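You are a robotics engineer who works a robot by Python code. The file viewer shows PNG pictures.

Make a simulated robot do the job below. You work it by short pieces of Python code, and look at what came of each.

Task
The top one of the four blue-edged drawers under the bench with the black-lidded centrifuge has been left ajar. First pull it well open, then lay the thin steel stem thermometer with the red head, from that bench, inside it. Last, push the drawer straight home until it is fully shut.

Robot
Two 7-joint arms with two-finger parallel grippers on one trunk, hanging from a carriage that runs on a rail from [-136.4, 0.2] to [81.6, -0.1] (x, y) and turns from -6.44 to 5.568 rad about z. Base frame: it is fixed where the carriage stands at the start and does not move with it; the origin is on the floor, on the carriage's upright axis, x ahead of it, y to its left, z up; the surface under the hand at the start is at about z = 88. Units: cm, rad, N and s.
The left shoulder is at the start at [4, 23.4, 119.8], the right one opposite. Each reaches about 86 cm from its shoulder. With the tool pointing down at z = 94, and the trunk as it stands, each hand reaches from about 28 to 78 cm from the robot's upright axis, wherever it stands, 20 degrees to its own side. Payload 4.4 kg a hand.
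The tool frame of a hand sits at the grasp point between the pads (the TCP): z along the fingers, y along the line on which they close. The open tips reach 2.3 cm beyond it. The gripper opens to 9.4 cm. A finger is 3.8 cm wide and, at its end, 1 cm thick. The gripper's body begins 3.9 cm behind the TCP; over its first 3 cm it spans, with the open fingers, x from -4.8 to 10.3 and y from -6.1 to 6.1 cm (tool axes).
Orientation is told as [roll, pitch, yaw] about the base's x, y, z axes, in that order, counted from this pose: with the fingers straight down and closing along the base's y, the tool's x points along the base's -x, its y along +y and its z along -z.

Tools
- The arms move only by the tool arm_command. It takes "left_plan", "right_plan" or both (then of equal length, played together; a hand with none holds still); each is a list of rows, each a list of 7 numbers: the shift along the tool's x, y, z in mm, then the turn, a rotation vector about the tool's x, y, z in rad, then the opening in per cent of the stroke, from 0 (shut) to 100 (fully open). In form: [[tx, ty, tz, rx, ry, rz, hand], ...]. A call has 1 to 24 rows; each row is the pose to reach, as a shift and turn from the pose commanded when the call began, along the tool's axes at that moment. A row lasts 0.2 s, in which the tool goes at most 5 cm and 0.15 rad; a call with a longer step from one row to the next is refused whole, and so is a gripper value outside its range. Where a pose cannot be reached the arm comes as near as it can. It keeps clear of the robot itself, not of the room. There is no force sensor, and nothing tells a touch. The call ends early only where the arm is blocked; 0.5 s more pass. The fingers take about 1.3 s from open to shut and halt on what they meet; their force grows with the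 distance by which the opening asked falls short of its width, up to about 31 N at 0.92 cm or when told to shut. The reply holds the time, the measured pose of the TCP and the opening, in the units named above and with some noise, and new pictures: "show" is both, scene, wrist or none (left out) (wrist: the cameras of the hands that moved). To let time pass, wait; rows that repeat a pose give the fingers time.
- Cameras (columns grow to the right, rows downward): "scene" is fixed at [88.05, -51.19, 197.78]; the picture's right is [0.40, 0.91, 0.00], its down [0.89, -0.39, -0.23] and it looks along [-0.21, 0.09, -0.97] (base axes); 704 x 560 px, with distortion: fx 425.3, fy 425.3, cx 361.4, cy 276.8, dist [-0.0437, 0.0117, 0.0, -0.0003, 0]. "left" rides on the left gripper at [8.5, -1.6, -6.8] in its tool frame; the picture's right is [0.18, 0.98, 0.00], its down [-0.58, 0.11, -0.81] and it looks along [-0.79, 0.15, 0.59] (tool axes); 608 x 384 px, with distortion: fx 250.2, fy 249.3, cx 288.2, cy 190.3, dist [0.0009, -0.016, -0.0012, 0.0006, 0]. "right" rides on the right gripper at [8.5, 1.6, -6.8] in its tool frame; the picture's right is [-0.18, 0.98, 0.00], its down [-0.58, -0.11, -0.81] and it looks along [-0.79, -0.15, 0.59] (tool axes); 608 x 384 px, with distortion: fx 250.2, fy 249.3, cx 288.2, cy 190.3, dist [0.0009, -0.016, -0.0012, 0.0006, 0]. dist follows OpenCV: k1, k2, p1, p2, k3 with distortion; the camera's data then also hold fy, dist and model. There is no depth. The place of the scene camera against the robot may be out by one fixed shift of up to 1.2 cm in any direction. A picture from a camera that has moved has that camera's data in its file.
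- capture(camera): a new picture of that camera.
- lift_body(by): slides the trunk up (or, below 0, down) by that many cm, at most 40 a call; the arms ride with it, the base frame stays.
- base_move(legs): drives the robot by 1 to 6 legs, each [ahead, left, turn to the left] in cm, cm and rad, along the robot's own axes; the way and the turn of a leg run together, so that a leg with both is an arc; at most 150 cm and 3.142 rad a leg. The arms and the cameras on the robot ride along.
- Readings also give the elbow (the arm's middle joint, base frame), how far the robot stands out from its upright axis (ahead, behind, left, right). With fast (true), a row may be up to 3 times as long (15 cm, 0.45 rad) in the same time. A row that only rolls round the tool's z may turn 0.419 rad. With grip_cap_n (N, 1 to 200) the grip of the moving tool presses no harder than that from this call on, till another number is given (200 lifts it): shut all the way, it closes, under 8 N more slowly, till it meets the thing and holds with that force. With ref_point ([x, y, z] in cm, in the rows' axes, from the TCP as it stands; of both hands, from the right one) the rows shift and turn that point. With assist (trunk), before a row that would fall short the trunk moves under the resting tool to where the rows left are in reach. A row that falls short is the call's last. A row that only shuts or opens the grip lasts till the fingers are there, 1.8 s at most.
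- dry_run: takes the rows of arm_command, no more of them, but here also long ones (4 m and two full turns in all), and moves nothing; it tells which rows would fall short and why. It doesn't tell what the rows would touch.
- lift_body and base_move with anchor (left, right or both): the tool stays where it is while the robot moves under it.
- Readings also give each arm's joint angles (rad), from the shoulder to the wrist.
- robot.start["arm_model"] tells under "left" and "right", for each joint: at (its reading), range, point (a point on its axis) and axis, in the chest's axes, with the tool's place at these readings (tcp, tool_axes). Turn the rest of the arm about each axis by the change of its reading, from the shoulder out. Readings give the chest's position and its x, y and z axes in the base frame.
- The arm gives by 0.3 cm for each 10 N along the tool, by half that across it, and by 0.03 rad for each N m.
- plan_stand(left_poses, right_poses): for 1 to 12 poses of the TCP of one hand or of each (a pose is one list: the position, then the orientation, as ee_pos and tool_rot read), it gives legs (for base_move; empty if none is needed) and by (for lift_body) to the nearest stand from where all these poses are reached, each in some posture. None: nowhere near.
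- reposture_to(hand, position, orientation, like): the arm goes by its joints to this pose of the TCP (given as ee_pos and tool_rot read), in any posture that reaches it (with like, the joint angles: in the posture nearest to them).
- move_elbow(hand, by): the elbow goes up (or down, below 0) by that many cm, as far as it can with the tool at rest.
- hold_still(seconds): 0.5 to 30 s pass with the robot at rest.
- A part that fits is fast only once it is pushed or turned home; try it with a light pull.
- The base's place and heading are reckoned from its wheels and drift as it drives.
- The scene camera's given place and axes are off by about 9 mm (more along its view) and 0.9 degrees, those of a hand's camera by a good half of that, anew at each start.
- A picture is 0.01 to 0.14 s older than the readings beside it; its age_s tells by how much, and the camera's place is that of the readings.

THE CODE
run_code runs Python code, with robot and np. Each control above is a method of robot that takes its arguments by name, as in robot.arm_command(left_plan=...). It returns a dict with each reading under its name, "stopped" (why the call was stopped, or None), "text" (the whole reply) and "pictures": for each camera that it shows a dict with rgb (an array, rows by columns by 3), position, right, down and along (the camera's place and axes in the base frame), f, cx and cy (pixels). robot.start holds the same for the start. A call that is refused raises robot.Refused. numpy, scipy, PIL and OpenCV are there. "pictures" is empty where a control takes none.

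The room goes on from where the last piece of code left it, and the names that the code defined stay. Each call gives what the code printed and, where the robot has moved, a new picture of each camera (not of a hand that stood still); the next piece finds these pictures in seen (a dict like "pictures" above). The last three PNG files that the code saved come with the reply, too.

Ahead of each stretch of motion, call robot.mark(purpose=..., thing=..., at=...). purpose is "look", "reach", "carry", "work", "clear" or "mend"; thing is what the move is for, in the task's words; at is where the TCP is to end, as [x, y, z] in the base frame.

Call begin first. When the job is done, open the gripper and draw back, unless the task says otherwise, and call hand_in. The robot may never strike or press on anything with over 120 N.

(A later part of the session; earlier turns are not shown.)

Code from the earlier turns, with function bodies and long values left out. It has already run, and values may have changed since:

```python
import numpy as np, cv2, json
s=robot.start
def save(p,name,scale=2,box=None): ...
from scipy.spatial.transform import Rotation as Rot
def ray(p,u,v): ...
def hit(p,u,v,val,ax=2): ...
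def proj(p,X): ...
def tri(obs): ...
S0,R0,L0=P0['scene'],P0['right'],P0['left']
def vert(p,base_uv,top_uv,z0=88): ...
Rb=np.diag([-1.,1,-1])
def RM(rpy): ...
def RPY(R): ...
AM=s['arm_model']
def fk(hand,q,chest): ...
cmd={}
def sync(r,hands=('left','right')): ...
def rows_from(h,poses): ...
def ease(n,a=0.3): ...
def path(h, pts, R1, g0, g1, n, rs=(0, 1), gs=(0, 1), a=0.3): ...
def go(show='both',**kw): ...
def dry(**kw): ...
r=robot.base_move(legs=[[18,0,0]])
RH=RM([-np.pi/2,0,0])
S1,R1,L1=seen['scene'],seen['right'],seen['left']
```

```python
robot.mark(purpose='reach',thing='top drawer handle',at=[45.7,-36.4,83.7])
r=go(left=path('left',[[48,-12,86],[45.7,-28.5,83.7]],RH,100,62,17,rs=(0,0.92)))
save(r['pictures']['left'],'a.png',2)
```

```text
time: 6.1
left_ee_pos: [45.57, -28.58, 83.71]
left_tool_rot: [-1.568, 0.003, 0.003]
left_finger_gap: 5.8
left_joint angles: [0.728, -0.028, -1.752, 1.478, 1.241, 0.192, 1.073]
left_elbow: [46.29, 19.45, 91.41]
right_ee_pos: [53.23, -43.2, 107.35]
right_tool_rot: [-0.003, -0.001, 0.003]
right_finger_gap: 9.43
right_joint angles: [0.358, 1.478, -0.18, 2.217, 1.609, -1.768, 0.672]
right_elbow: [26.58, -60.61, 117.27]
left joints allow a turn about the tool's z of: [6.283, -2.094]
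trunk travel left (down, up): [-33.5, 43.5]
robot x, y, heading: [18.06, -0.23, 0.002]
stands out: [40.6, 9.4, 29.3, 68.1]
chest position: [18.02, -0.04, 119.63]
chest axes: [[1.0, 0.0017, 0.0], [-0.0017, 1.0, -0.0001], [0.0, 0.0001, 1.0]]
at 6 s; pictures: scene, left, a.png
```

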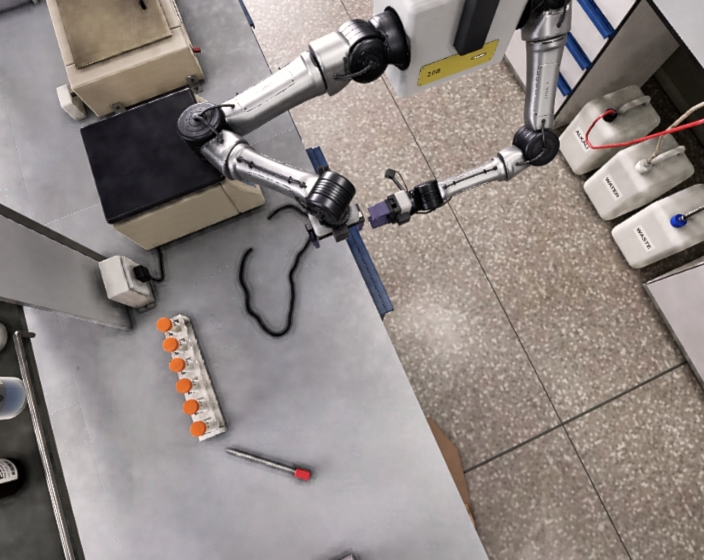

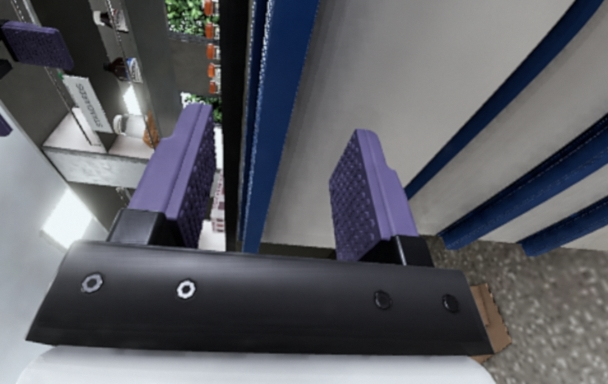

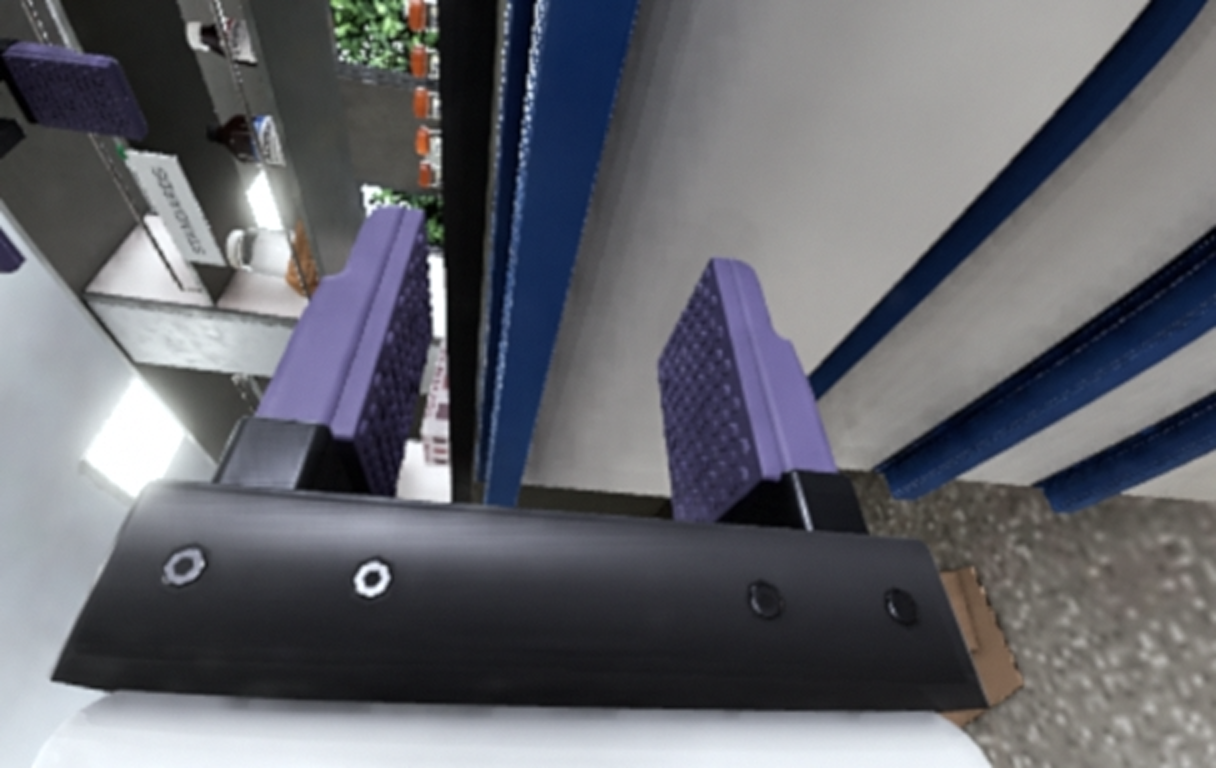

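```python
L2=r['pictures']['left']
for n,pts,y in [('rail bot',[(320,0),(292,120),(259,250)],-36.5),('rail top',[(272,0),(258,110),(243,245)],-36.6),('front top',[(253,0),(247,100),(239,230)],-39.2),('bench bot',[(248,0),(243,100),(236,240)],-41),('bench top',[(220,0),(222,110),(226,245)],-41),('panel bot',[(574,0),(404,187)],-39.1)]:
    print(n,[hit(L2,u,v,y,1) for u,v in pts])
print(tri([(L0,98,98),(L2,404,187)]))
save(L2,'a.png',5,(200,0,340,260))
```

```text
rail bot [array([ 41.09, -36.5 ,  82.88]), array([ 48.44, -36.5 ,  82.79]), array([ 72.71, -36.5 ,  82.89])]
rail top [array([ 41.56, -36.6 ,  85.19]), array([ 48.11, -36.6 ,  85.28]), array([ 71.54, -36.6 ,  85.31])]
front top [array([ 42.54, -39.2 ,  86.27]), array([ 49.27, -39.2 ,  86.22]), array([ 72.08, -39.2 ,  86.16])]
bench bot [array([ 43.16, -41.  ,  86.69]), array([ 50.59, -41.  ,  86.67]), array([ 79.75, -41.  ,  86.66])]
bench top [array([ 43.48, -41.  ,  88.45]), array([ 51.98, -41.  ,  88.49]), array([ 82.33, -41.  ,  88.46])]
panel bot [array([ 38.34, -39.1 ,  67.6 ]), array([ 57.38, -39.1 ,  67.7 ])]
(array([ 96.57, -66.71,  35.71]), [4.55, 4.55])
at 6 s; pictures: a.png
```

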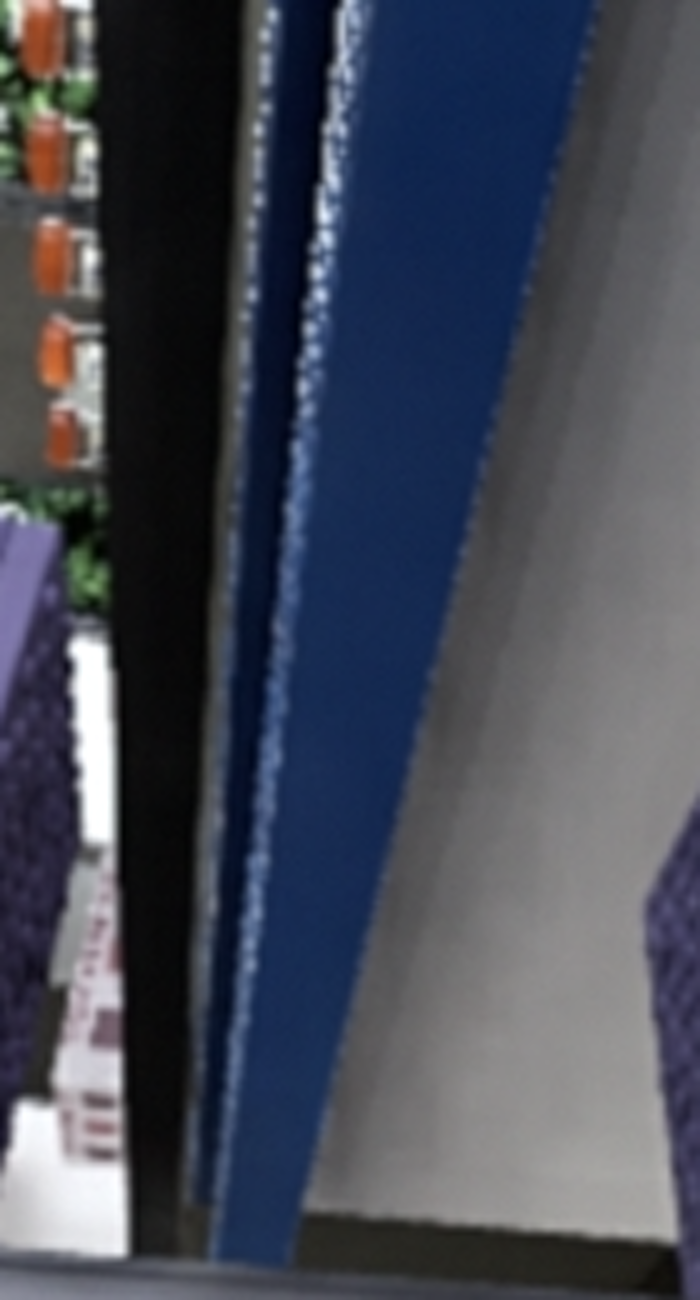

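```python
for uv in [(212,105),(356,130),(329,182),(215,165)]:
    print(uv,hit(L2,*uv,-30.88,1))
save(L2,'a.png',6,(160,90,400,200))
print(L2['position'],r['left_ee_pos'])
```

```text
(212, 105) [ 43.98 -30.88  87.2 ]
(356, 130) [ 44.13 -30.88  80.68]
(329, 182) [ 48.14 -30.88  80.67]
(215, 165) [ 47.85 -30.88  87.25]
[ 37.09 -21.73  85.25] [45.57, -28.58, 83.71]
at 6 s; pictures: a.png
```

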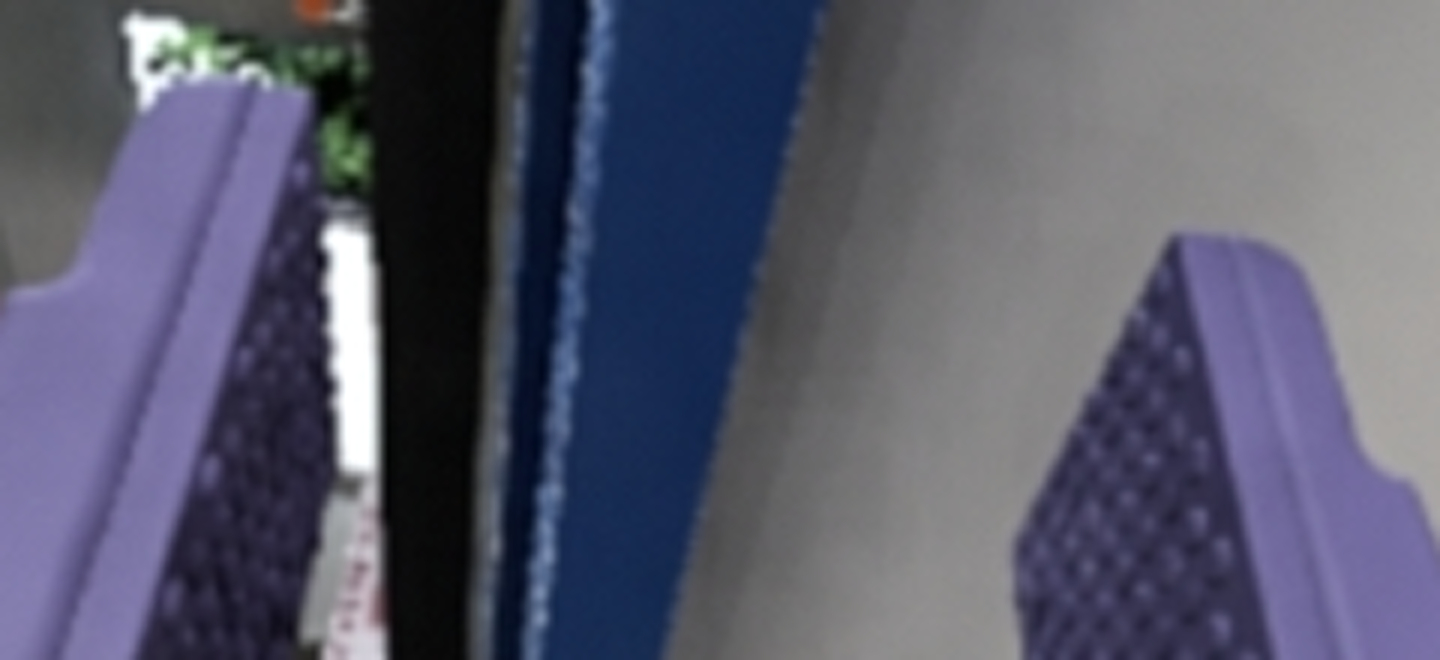

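```python
r=go(left=path('left',[[45.7,-36.1,83.85]],RH,62,55,6))
L3=r['pictures']['left']
save(L3,'a.png',2)
for uv in [(212,105)]: pass
```

```text
time: 7.6
left_ee_pos: [45.78, -35.89, 83.96]
left_tool_rot: [-1.571, 0.004, 0.001]
left_finger_gap: 5.16
left_joint angles: [0.777, -0.246, -1.826, 1.222, 1.21, 0.265, 1.216]
left_elbow: [46.47, 11.33, 93.32]
right_ee_pos: [53.24, -43.15, 107.33]
right_tool_rot: [-0.003, -0.001, 0.003]
right_finger_gap: 9.43
right_joint angles: [0.36, 1.478, -0.18, 2.217, 1.609, -1.768, 0.672]
right_elbow: [26.58, -60.61, 117.27]
left joints allow a turn about the tool's z of: [3.84, -1.745]
trunk travel left (down, up): [-33.5, 43.5]
robot x, y, heading: [18.06, -0.23, 0.002]
stands out: [40.6, 9.4, 30.4, 68.1]
chest position: [18.02, 0.01, 119.63]
chest axes: [[1.0, 0.0018, 0.0001], [-0.0018, 1.0, 0.0004], [-0.0001, -0.0004, 1.0]]
at 8 s; pictures: scene, left, a.png
```

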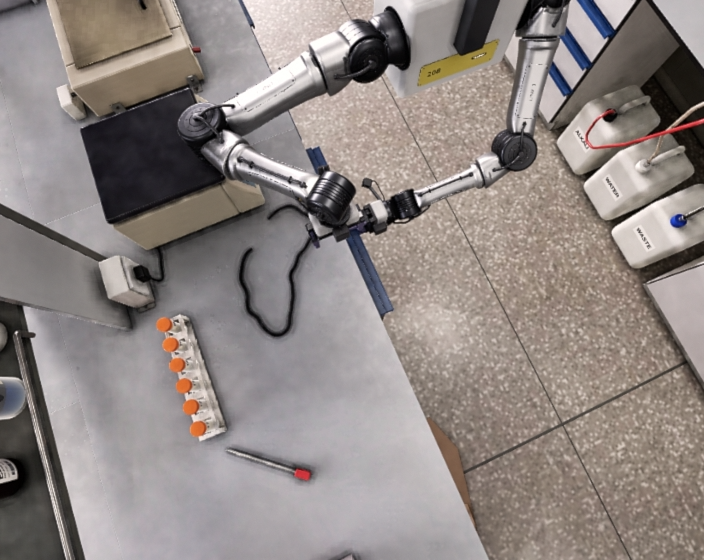

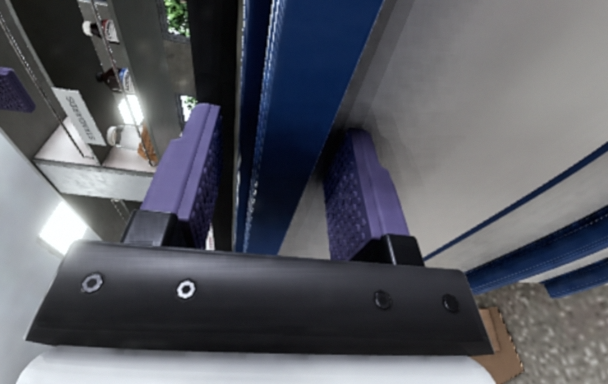

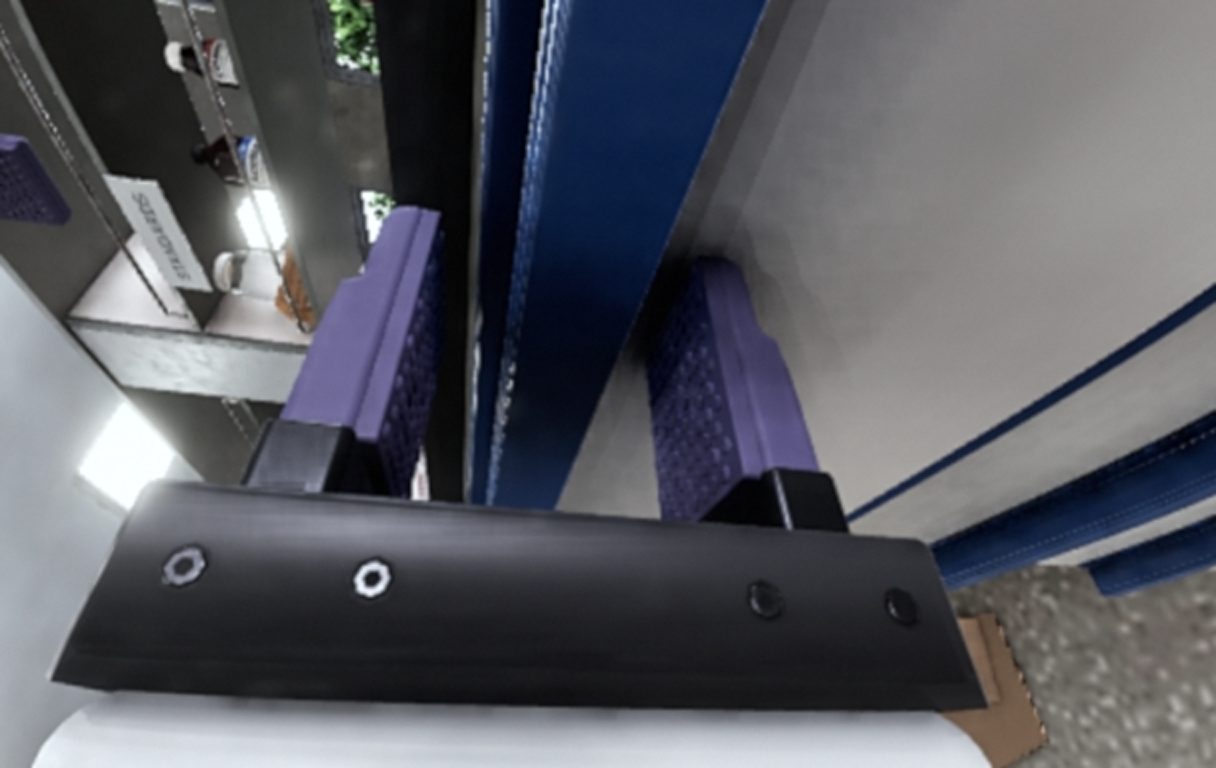

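```python
def yz_line(obs):
    A=[];b=[]
    for p,u,v in obs:
        o,d=ray(p,u,v);n=np.array([-d[2],d[1]]);n/=np.linalg.norm(n);A.append(n);b.append(n@o[1:])
    return np.linalg.lstsq(np.array(A),np.array(b),rcond=None)[0]
print('rail bottom',yz_line([(L2,320,0),(L2,292,120),(L3,384,0),(L3,333,124),(L3,279,252)]))
print('panel bottom',yz_line([(L2,574,0),(L2,404,187),(L3,607,141),(L3,424,258)]))
print([hit(L3,u,v,-36.5,1) for u,v in [(384,0),(333,124),(279,252),(275,0),(259,125),(244,250)]])
S3=seen['scene']
a=np.hstack([S1['rgb'][250:330,350:410],S3['rgb'][250:330,350:410]])
save(a,'a.png',10)
save(S3,'b.png',8,(320,170,430,260))
```

```text
rail bottom [-35.75  82.96]
panel bottom [-37.48  69.29]
[array([ 39.08, -36.5 ,  82.68]), array([ 42.96, -36.5 ,  82.66]), array([ 55.27, -36.5 ,  82.72]), array([ 39.59, -36.5 ,  85.31]), array([ 43.51, -36.5 ,  85.33]), array([ 55.38, -36.5 ,  85.34])]
at 8 s; pictures: a.png, b.png
```

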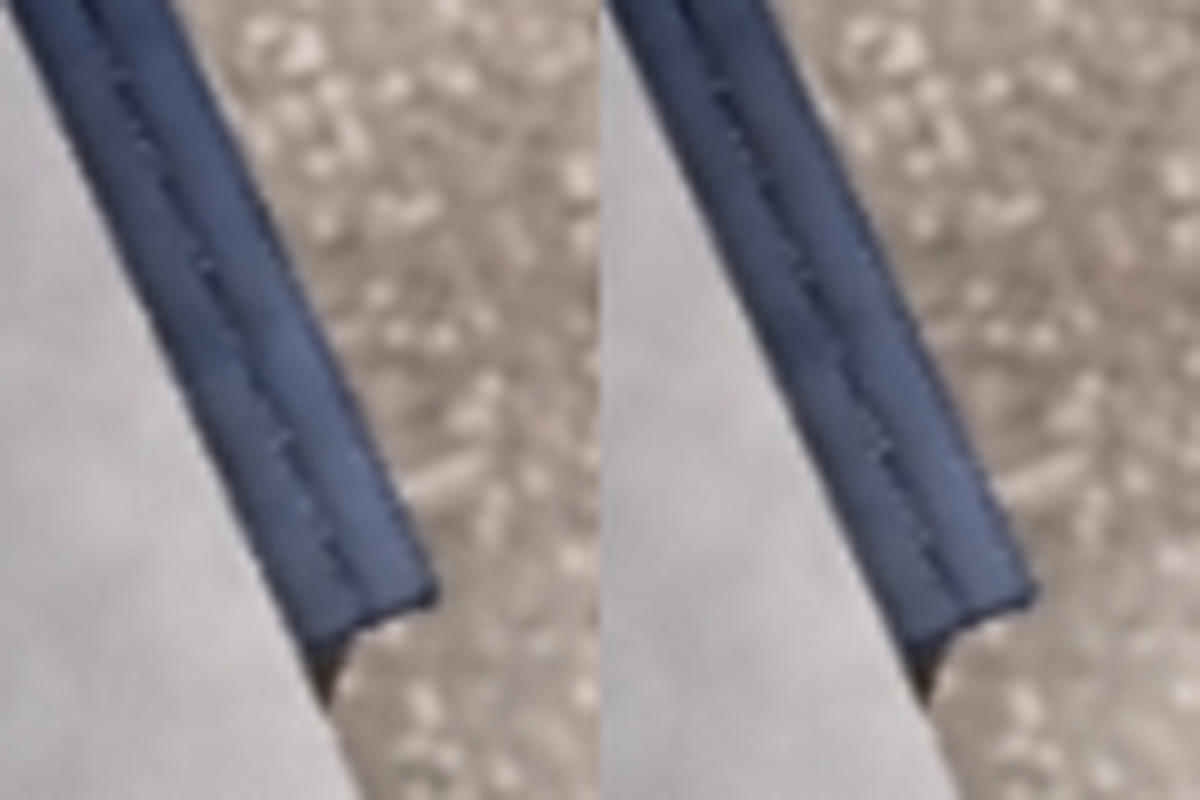

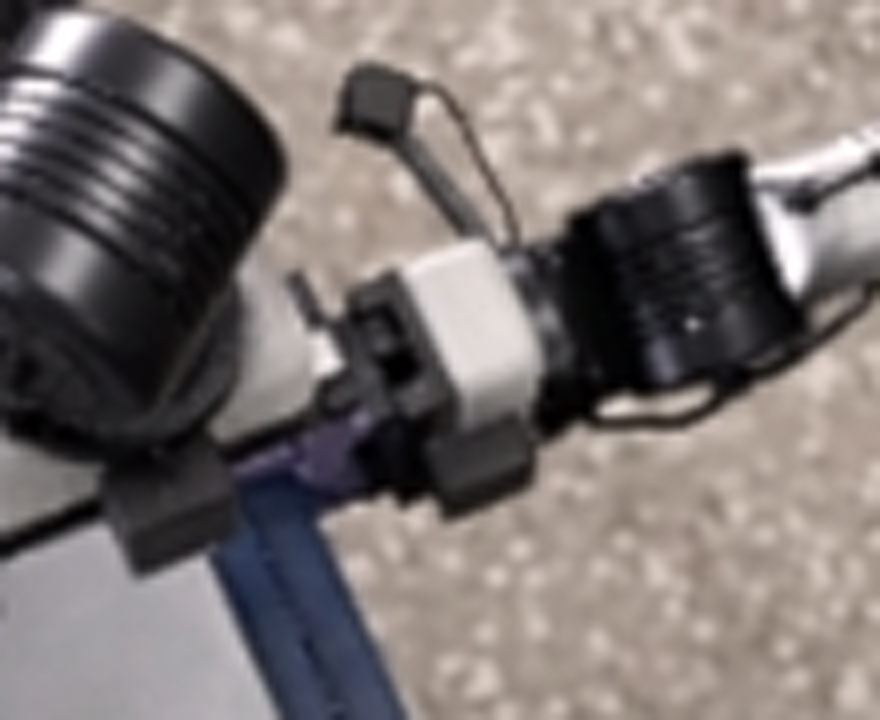

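```python
p=np.array([45.7,-35.6,83.85])
r=go(left=[(p,RH,40),(p,RH,0)])
```

```text
time: 8.5
left_ee_pos: [45.54, -35.48, 83.95]
left_tool_rot: [-1.571, -0.001, -0.002]
left_finger_gap: 2.19
left_joint angles: [0.771, -0.229, -1.815, 1.246, 1.211, 0.253, 1.199]
left_elbow: [46.03, 12.0, 93.91]
right_ee_pos: [53.22, -43.21, 107.35]
right_tool_rot: [-0.003, -0.001, 0.003]
right_finger_gap: 9.43
right_joint angles: [0.358, 1.478, -0.18, 2.217, 1.609, -1.768, 0.672]
right_elbow: [26.58, -60.61, 117.27]
left joints allow a turn about the tool's z of: [4.363, -1.92]
trunk travel left (down, up): [-33.5, 43.5]
robot x, y, heading: [18.06, -0.23, 0.002]
stands out: [40.6, 9.4, 30.3, 68.1]
chest position: [18.01, -0.04, 119.63]
chest axes: [[1.0, 0.0017, 0.0], [-0.0017, 1.0, -0.0001], [0.0, 0.0001, 1.0]]
at 9 s; pictures: scene, left
```

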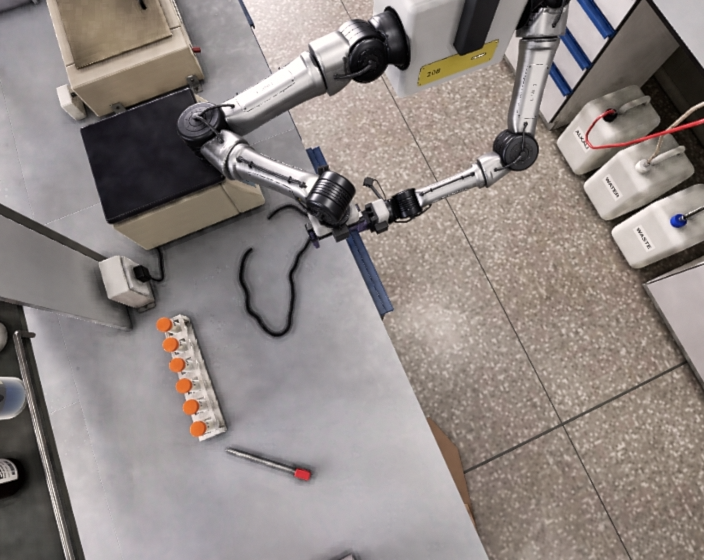

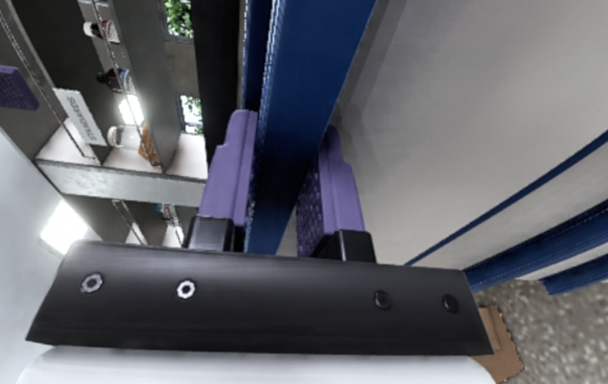

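```python
print('opp. cabinet floor corner',hit(S0,555,128,0),hit(S0,472,8,0))
print('opp. bench corner',hit(S0,648,0,88),hit(S0,704,64,88), 'cab2',hit(S0,644,285,0))
print('opp handles',hit(S0,612,32,84),hit(S0,581,0,84))
dry(left=path('left',[[45.65,-9.6,83.9]],RH,0,0,20))
```

```text
opp. cabinet floor corner [12.68 94.25  0.  ] [-74.25  90.25   0.  ]
opp. bench corner [17.36 82.24 88.  ] [45.15 84.84 88.  ] cab2 [104.36  91.35   0.  ]
opp handles [21.21 68.38 84.  ] [ 5.98 65.75 84.  ]
every row is in reach
at 9 s; pictures: scene
```

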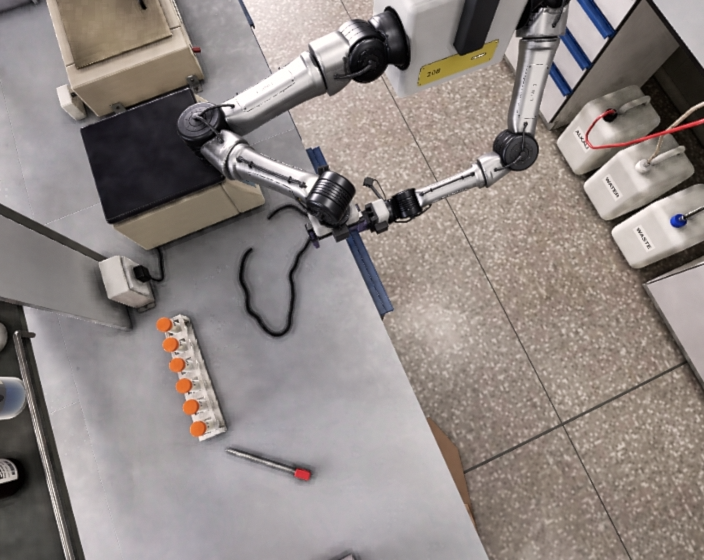

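```python
robot.mark(purpose='work',thing='top drawer (pull open)',at=[45.7,-10.6,83.9])
r=go(left=path('left',[[45.7,-10.6,83.9]],RH,0,0,20,a=0.35))
save(r['pictures']['scene'],'a.png',4,(280,80,520,340))
```

```text
time: 12.8
left_ee_pos: [45.69, -10.69, 83.91]
left_tool_rot: [-1.572, -0.001, -0.002]
left_finger_gap: 2.19
left_joint angles: [0.848, 0.419, -1.897, 1.874, 1.14, 0.326, 1.162]
left_elbow: [47.61, 36.0, 95.78]
right_ee_pos: [53.31, -43.14, 107.31]
right_tool_rot: [-0.003, -0.001, 0.003]
right_finger_gap: 9.43
right_joint angles: [0.354, 1.48, -0.18, 2.217, 1.607, -1.765, 0.672]
right_elbow: [26.51, -60.74, 117.12]
left joints allow a turn about the tool's z of: [6.283, -1.92]
trunk travel left (down, up): [-33.5, 43.5]
robot x, y, heading: [18.06, -0.23, 0.002]
stands out: [40.6, 9.4, 43.0, 68.1]
chest position: [17.98, -0.08, 120.01]
chest axes: [[1.0, 0.0017, 0.0001], [-0.0017, 1.0, -0.0005], [-0.0001, 0.0005, 1.0]]
at 13 s; pictures: scene, left, a.png
```

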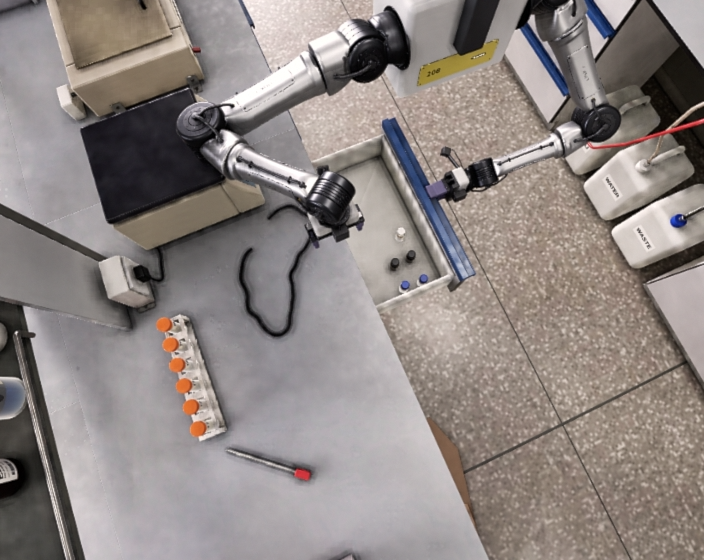

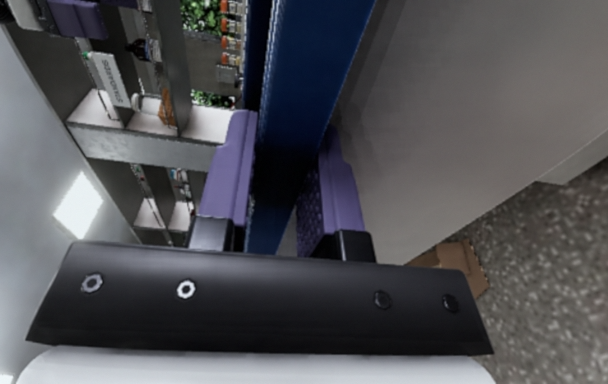

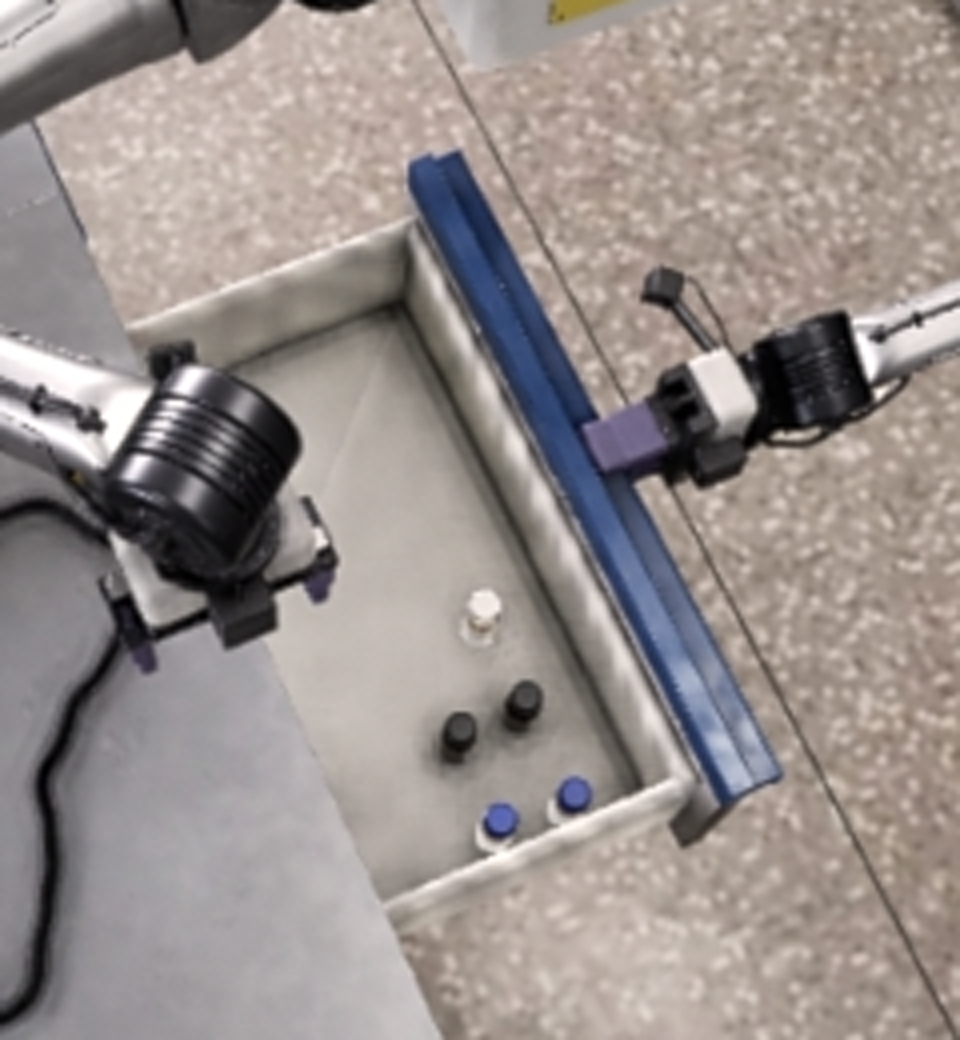

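```python
S4=seen['scene'];L4=seen['left']
R4=robot.capture(camera='right')['pictures']['right']
save(R4,'a.png',2)
def sc(u,v): return 280+u/4,80+v/4
print('rail ends',hit(S4,*sc(460,150),84.5),hit(S4,*sc(782,776),84.5))
for z in (78,80,82):
    print(z,'wall top',hit(S4,*sc(415,222),z),hit(S4,*sc(130,328),z),hit(S4,*sc(680,775),z),hit(S4,*sc(388,910),z))
for z in (68,70,72):
    print(z,'floor',hit(S4,*sc(402,303),z),hit(S4,*sc(230,366),z),hit(S4,*sc(640,790),z))
for n,uv in dict(w=(480,628),k1=(457,748),k2=(520,715),b1=(495,838),b2=(568,812)).items(): print(n,hit(S4,*sc(*uv),71))
save(L4,'b.png',2)
```

```text
rail ends [ 22.33 -10.96  84.5 ] [ 75.48 -11.29  84.5 ]
78 wall top [ 23.01 -14.66  78.  ] [ 22.45 -38.74  78.  ] [ 71.68 -15.78  78.  ] [ 72.1  -39.27  78.  ]
80 wall top [ 24.09 -15.27  80.  ] [ 23.55 -38.95  80.  ] [ 71.95 -16.38  80.  ] [ 72.36 -39.47  80.  ]
82 wall top [ 25.18 -15.88  82.  ] [ 24.64 -39.15  82.  ] [ 72.22 -16.97  82.  ] [ 72.63 -39.67  82.  ]
68 floor [ 24.13 -15.83  68.  ] [ 23.62 -31.39  68.  ] [ 70.12 -16.25  68.  ]
70 floor [ 25.11 -16.37  70.  ] [ 24.62 -31.69  70.  ] [ 70.4  -16.79  70.  ]
72 floor [ 26.1  -16.92  72.  ] [ 25.61 -32.    72.  ] [ 70.67 -17.33  72.  ]
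w [ 53.74 -22.76  71.  ]
k1 [ 61.83 -28.51  71.  ]
k2 [ 61.41 -22.93  71.  ]
b1 [ 69.42 -28.84  71.  ]
b2 [ 69.85 -22.87  71.  ]
at 13 s; pictures: a.png, b.png
```

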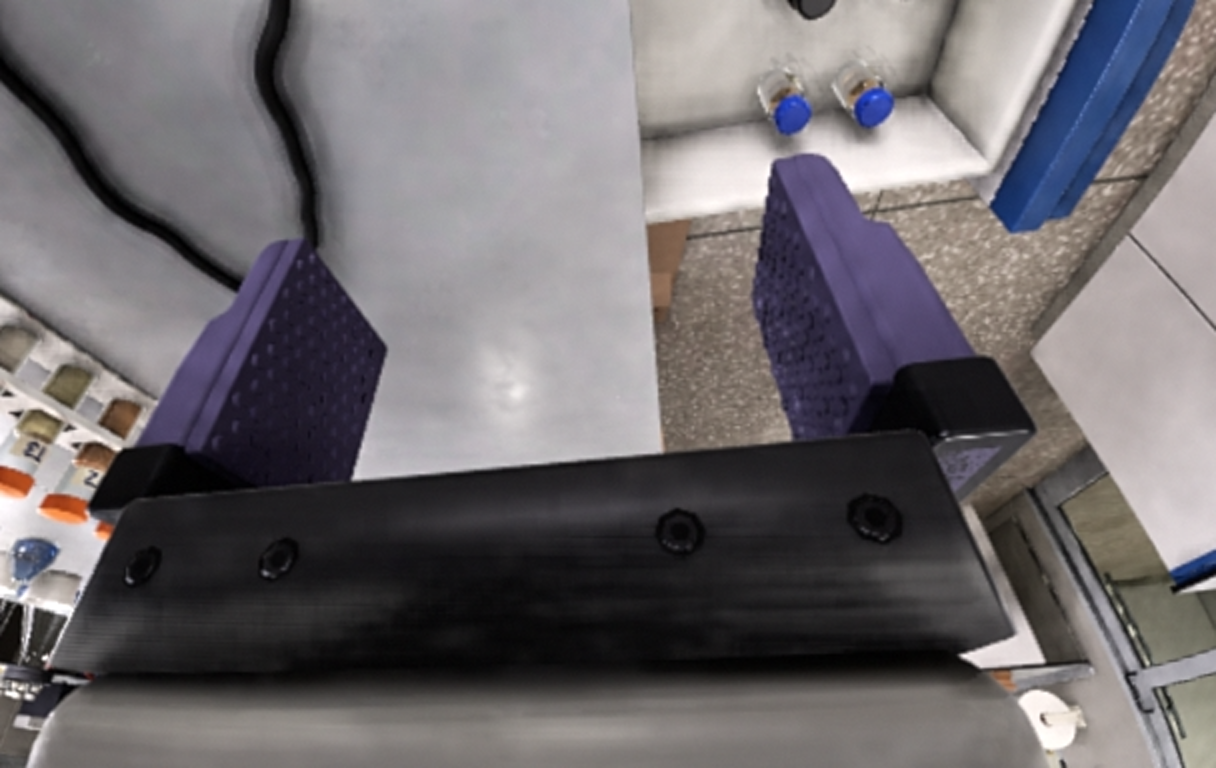

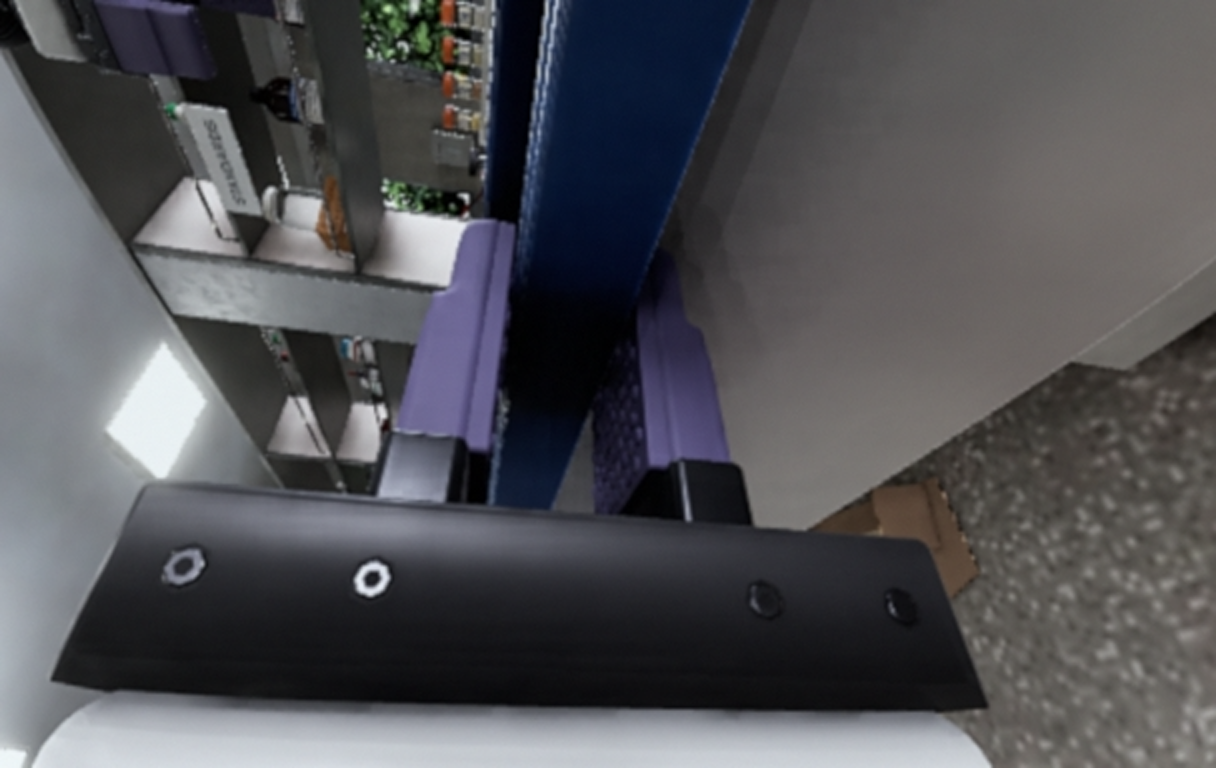

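```python
robot.mark(purpose='work',thing='top drawer (pull open)',at=[45.7,-6.6,83.9])
r=go(left=path('left',[[45.7,-6.6,83.9]],RH,0,0,5,a=0.4))
S5=r['pictures']['scene']
save(S5,'a.png',4,(280,80,520,340))
```

```text
time: 14.1
left_ee_pos: [45.72, -6.82, 83.89]
left_tool_rot: [-1.572, -0.001, -0.002]
left_finger_gap: 2.19
left_joint angles: [0.897, 0.506, -1.963, 1.923, 1.08, 0.387, 1.222]
left_elbow: [47.81, 39.09, 97.66]
right_ee_pos: [53.3, -43.15, 107.31]
right_tool_rot: [-0.003, -0.001, 0.003]
right_finger_gap: 9.43
right_joint angles: [0.354, 1.48, -0.18, 2.217, 1.607, -1.763, 0.672]
right_elbow: [26.5, -60.36, 117.45]
left joints allow a turn about the tool's z of: [6.283, -1.92]
trunk travel left (down, up): [-33.5, 43.5]
robot x, y, heading: [18.05, -0.23, 0.002]
stands out: [40.6, 9.4, 46.4, 68.2]
chest position: [17.97, -0.08, 120.02]
chest axes: [[1.0, 0.0017, 0.0], [-0.0017, 1.0, -0.0006], [0.0, 0.0006, 1.0]]
at 14 s; pictures: scene, left, a.png
```

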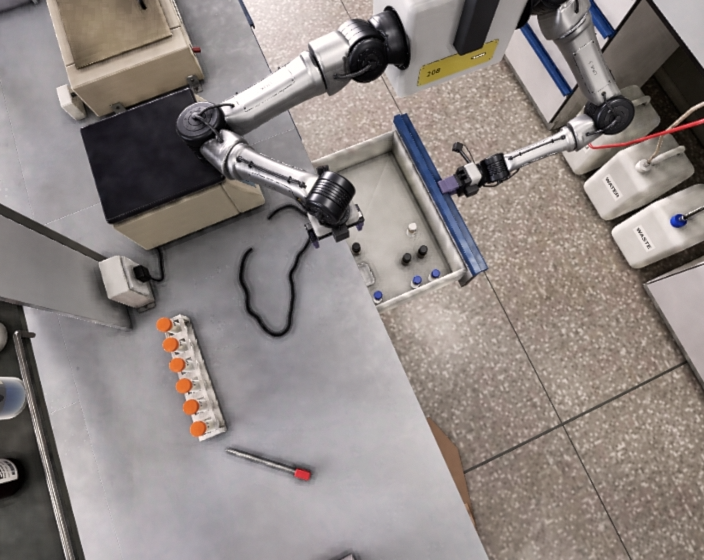

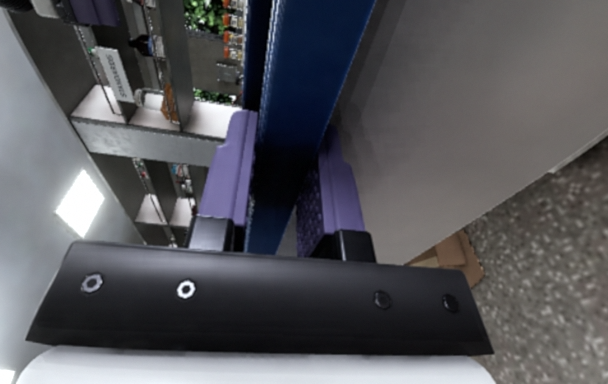

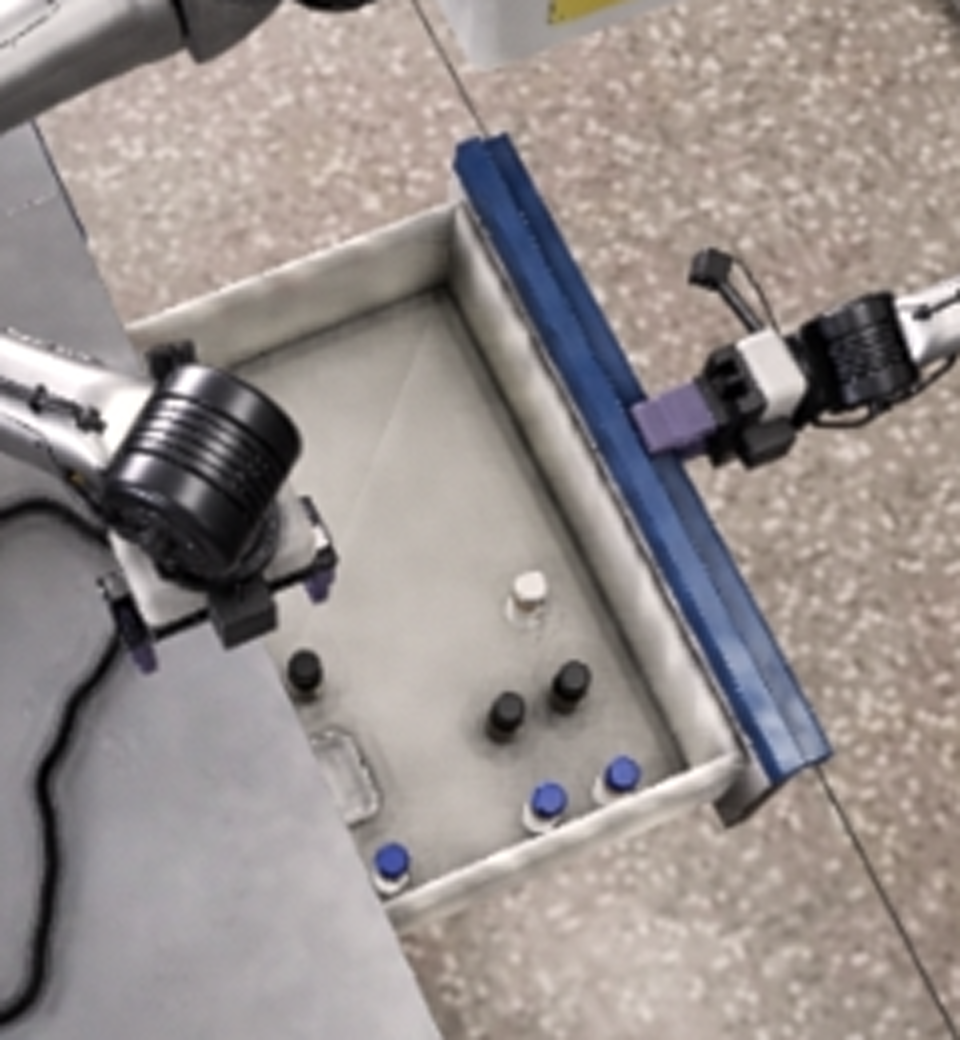

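```python
robot.mark(purpose='clear',thing='top drawer handle',at=[45.7,-0.5,83.9])
p=cmd['left'][0]
r=go(left=[(p,RH,45)]+path('left',[[45.7,-0.5,83.9]],RH,45,45,6,a=0.5))
S6=r['pictures']['scene']
save(np.hstack([S5['rgb'][200:300,420:500],S6['rgb'][200:300,420:500]]),'a.png',6)
```

```text
time: 16.5
left_ee_pos: [45.87, -0.4, 84.03]
left_tool_rot: [-1.572, -0.001, -0.002]
left_finger_gap: 4.2
left_joint angles: [0.984, 0.639, -2.082, 1.979, 0.965, 0.497, 1.33]
left_elbow: [47.39, 43.49, 101.0]
right_ee_pos: [53.24, -43.2, 107.33]
right_tool_rot: [-0.003, -0.001, 0.003]
right_finger_gap: 9.43
right_joint angles: [0.354, 1.48, -0.18, 2.217, 1.607, -1.765, 0.672]
right_elbow: [26.5, -60.36, 117.45]
left joints allow a turn about the tool's z of: [6.109, -1.92]
trunk travel left (down, up): [-33.5, 43.5]
robot x, y, heading: [18.06, -0.23, 0.002]
stands out: [40.6, 9.4, 51.4, 68.1]
chest position: [17.96, 0.08, 119.83]
chest axes: [[1.0, 0.0017, 0.0], [-0.0017, 1.0, 0.0001], [0.0, -0.0001, 1.0]]
at 17 s; pictures: scene, left, a.png
```

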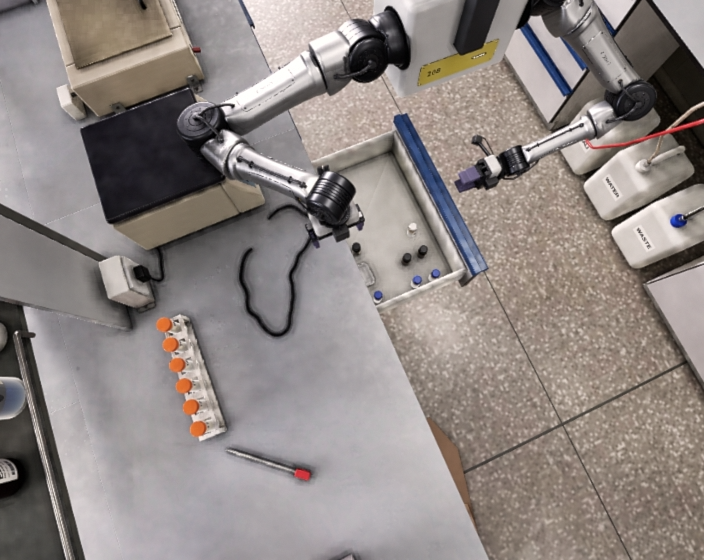

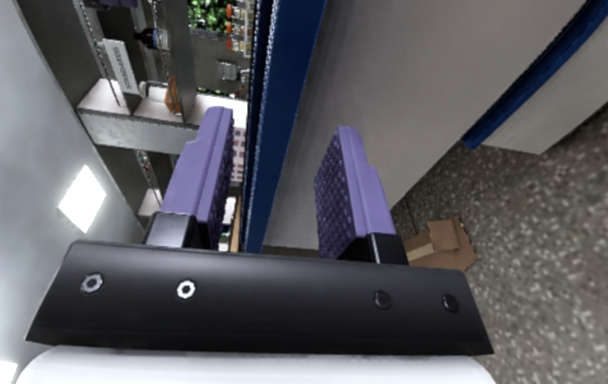

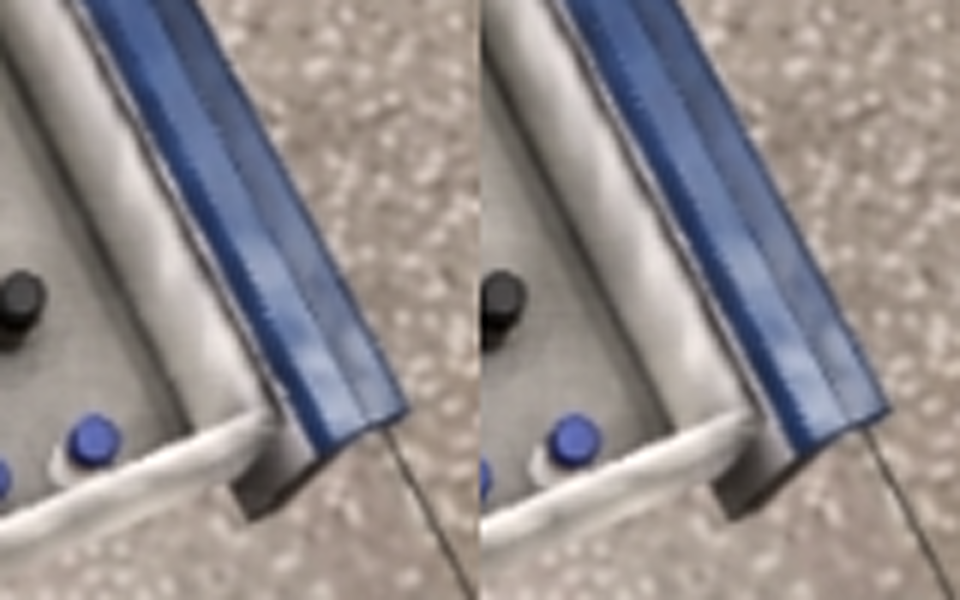

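```python
robot.mark(purpose='reach',thing='stem thermometer',at=[95,-80.5,91])
r=robot.base_move(legs=[[50,0,0]]);print(r['text']);sync(r)
```

```text
time: 20.1
left_ee_pos: [95.69, -0.56, 83.97]
left_tool_rot: [-1.572, -0.001, 0.0]
left_finger_gap: 4.2
left_joint angles: [0.983, 0.637, -2.08, 1.981, 0.965, 0.496, 1.326]
left_elbow: [97.17, 43.63, 100.76]
right_ee_pos: [103.21, -43.26, 107.35]
right_tool_rot: [-0.003, 0.001, 0.006]
right_finger_gap: 9.43
right_joint angles: [0.354, 1.48, -0.18, 2.217, 1.607, -1.765, 0.672]
right_elbow: [76.27, -60.82, 117.16]
trunk travel left (down, up): [-33.6, 43.4]
robot x, y, heading: [68.3, -0.45, 0.004]
stands out: [40.6, 9.4, 51.4, 68.1]
chest position: [67.97, -0.16, 119.85]
chest axes: [[1.0, 0.0032, -0.0001], [-0.0032, 1.0, 0.0002], [0.0001, -0.0002, 1.0]]
at 20 s; pictures: scene, right, left
```

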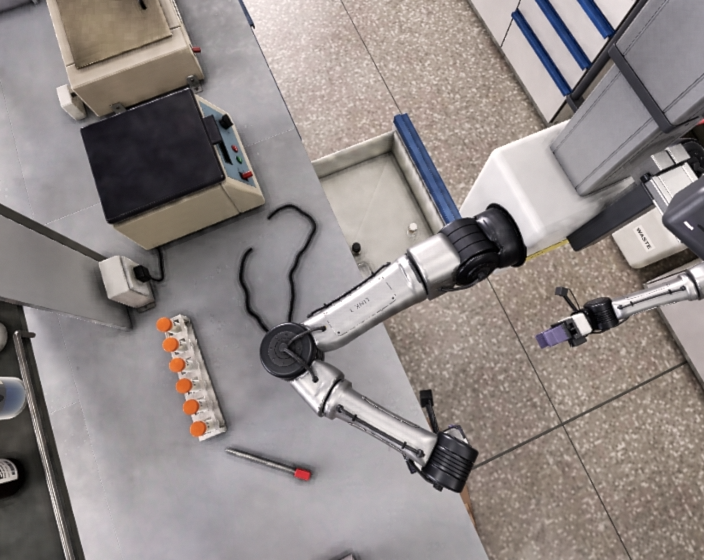

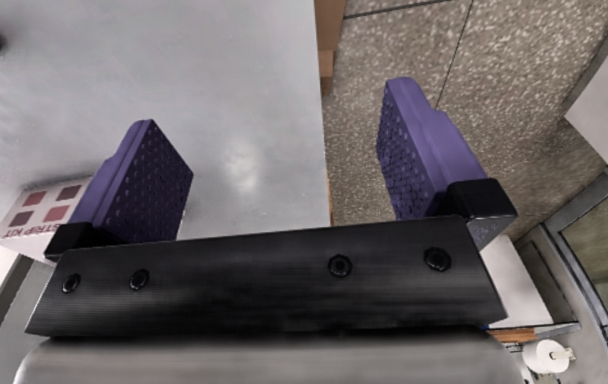

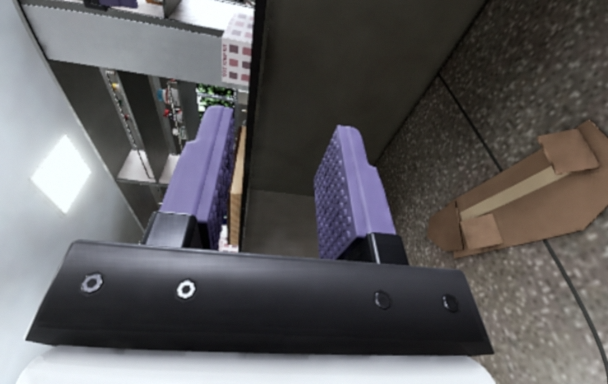

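```python
RT=RM([0,0,0.888])
pl=path('right',[[98,-72,108],[95.4,-80,98.5]],RT,100,45,15,rs=(0,0.92))
d=robot.dry_run(right_plan=rows_from('right',pl));print(d['text'])
if 'every row is in reach' in d['text']:
    r=go(right=pl)
    save(r['pictures']['right'],'a.png',2)
```

```text
every row is in reach
time: 23.4
left_ee_pos: [95.72, -0.59, 83.97]
left_tool_rot: [-1.572, -0.001, 0.0]
left_finger_gap: 4.2
left_joint angles: [0.983, 0.639, -2.08, 1.981, 0.965, 0.496, 1.326]
left_elbow: [97.17, 43.63, 100.76]
right_ee_pos: [95.54, -80.02, 98.29]
right_tool_rot: [0.003, 0.0, 0.888]
right_finger_gap: 4.29
right_joint angles: [0.559, 1.765, -1.019, 1.197, 1.908, -1.225, -1.457]
right_elbow: [71.35, -60.74, 124.48]
right joints allow a turn about the tool's z of: [4.538, -1.571]
trunk travel left (down, up): [-33.6, 43.4]
robot x, y, heading: [68.31, -0.45, 0.004]
stands out: [36.9, 9.4, 51.4, 88.2]
chest position: [67.99, -0.19, 119.85]
chest axes: [[1.0, 0.0032, 0.0], [-0.0032, 1.0, 0.0], [0.0, 0.0, 1.0]]
at 23 s; pictures: scene, right, a.png
```

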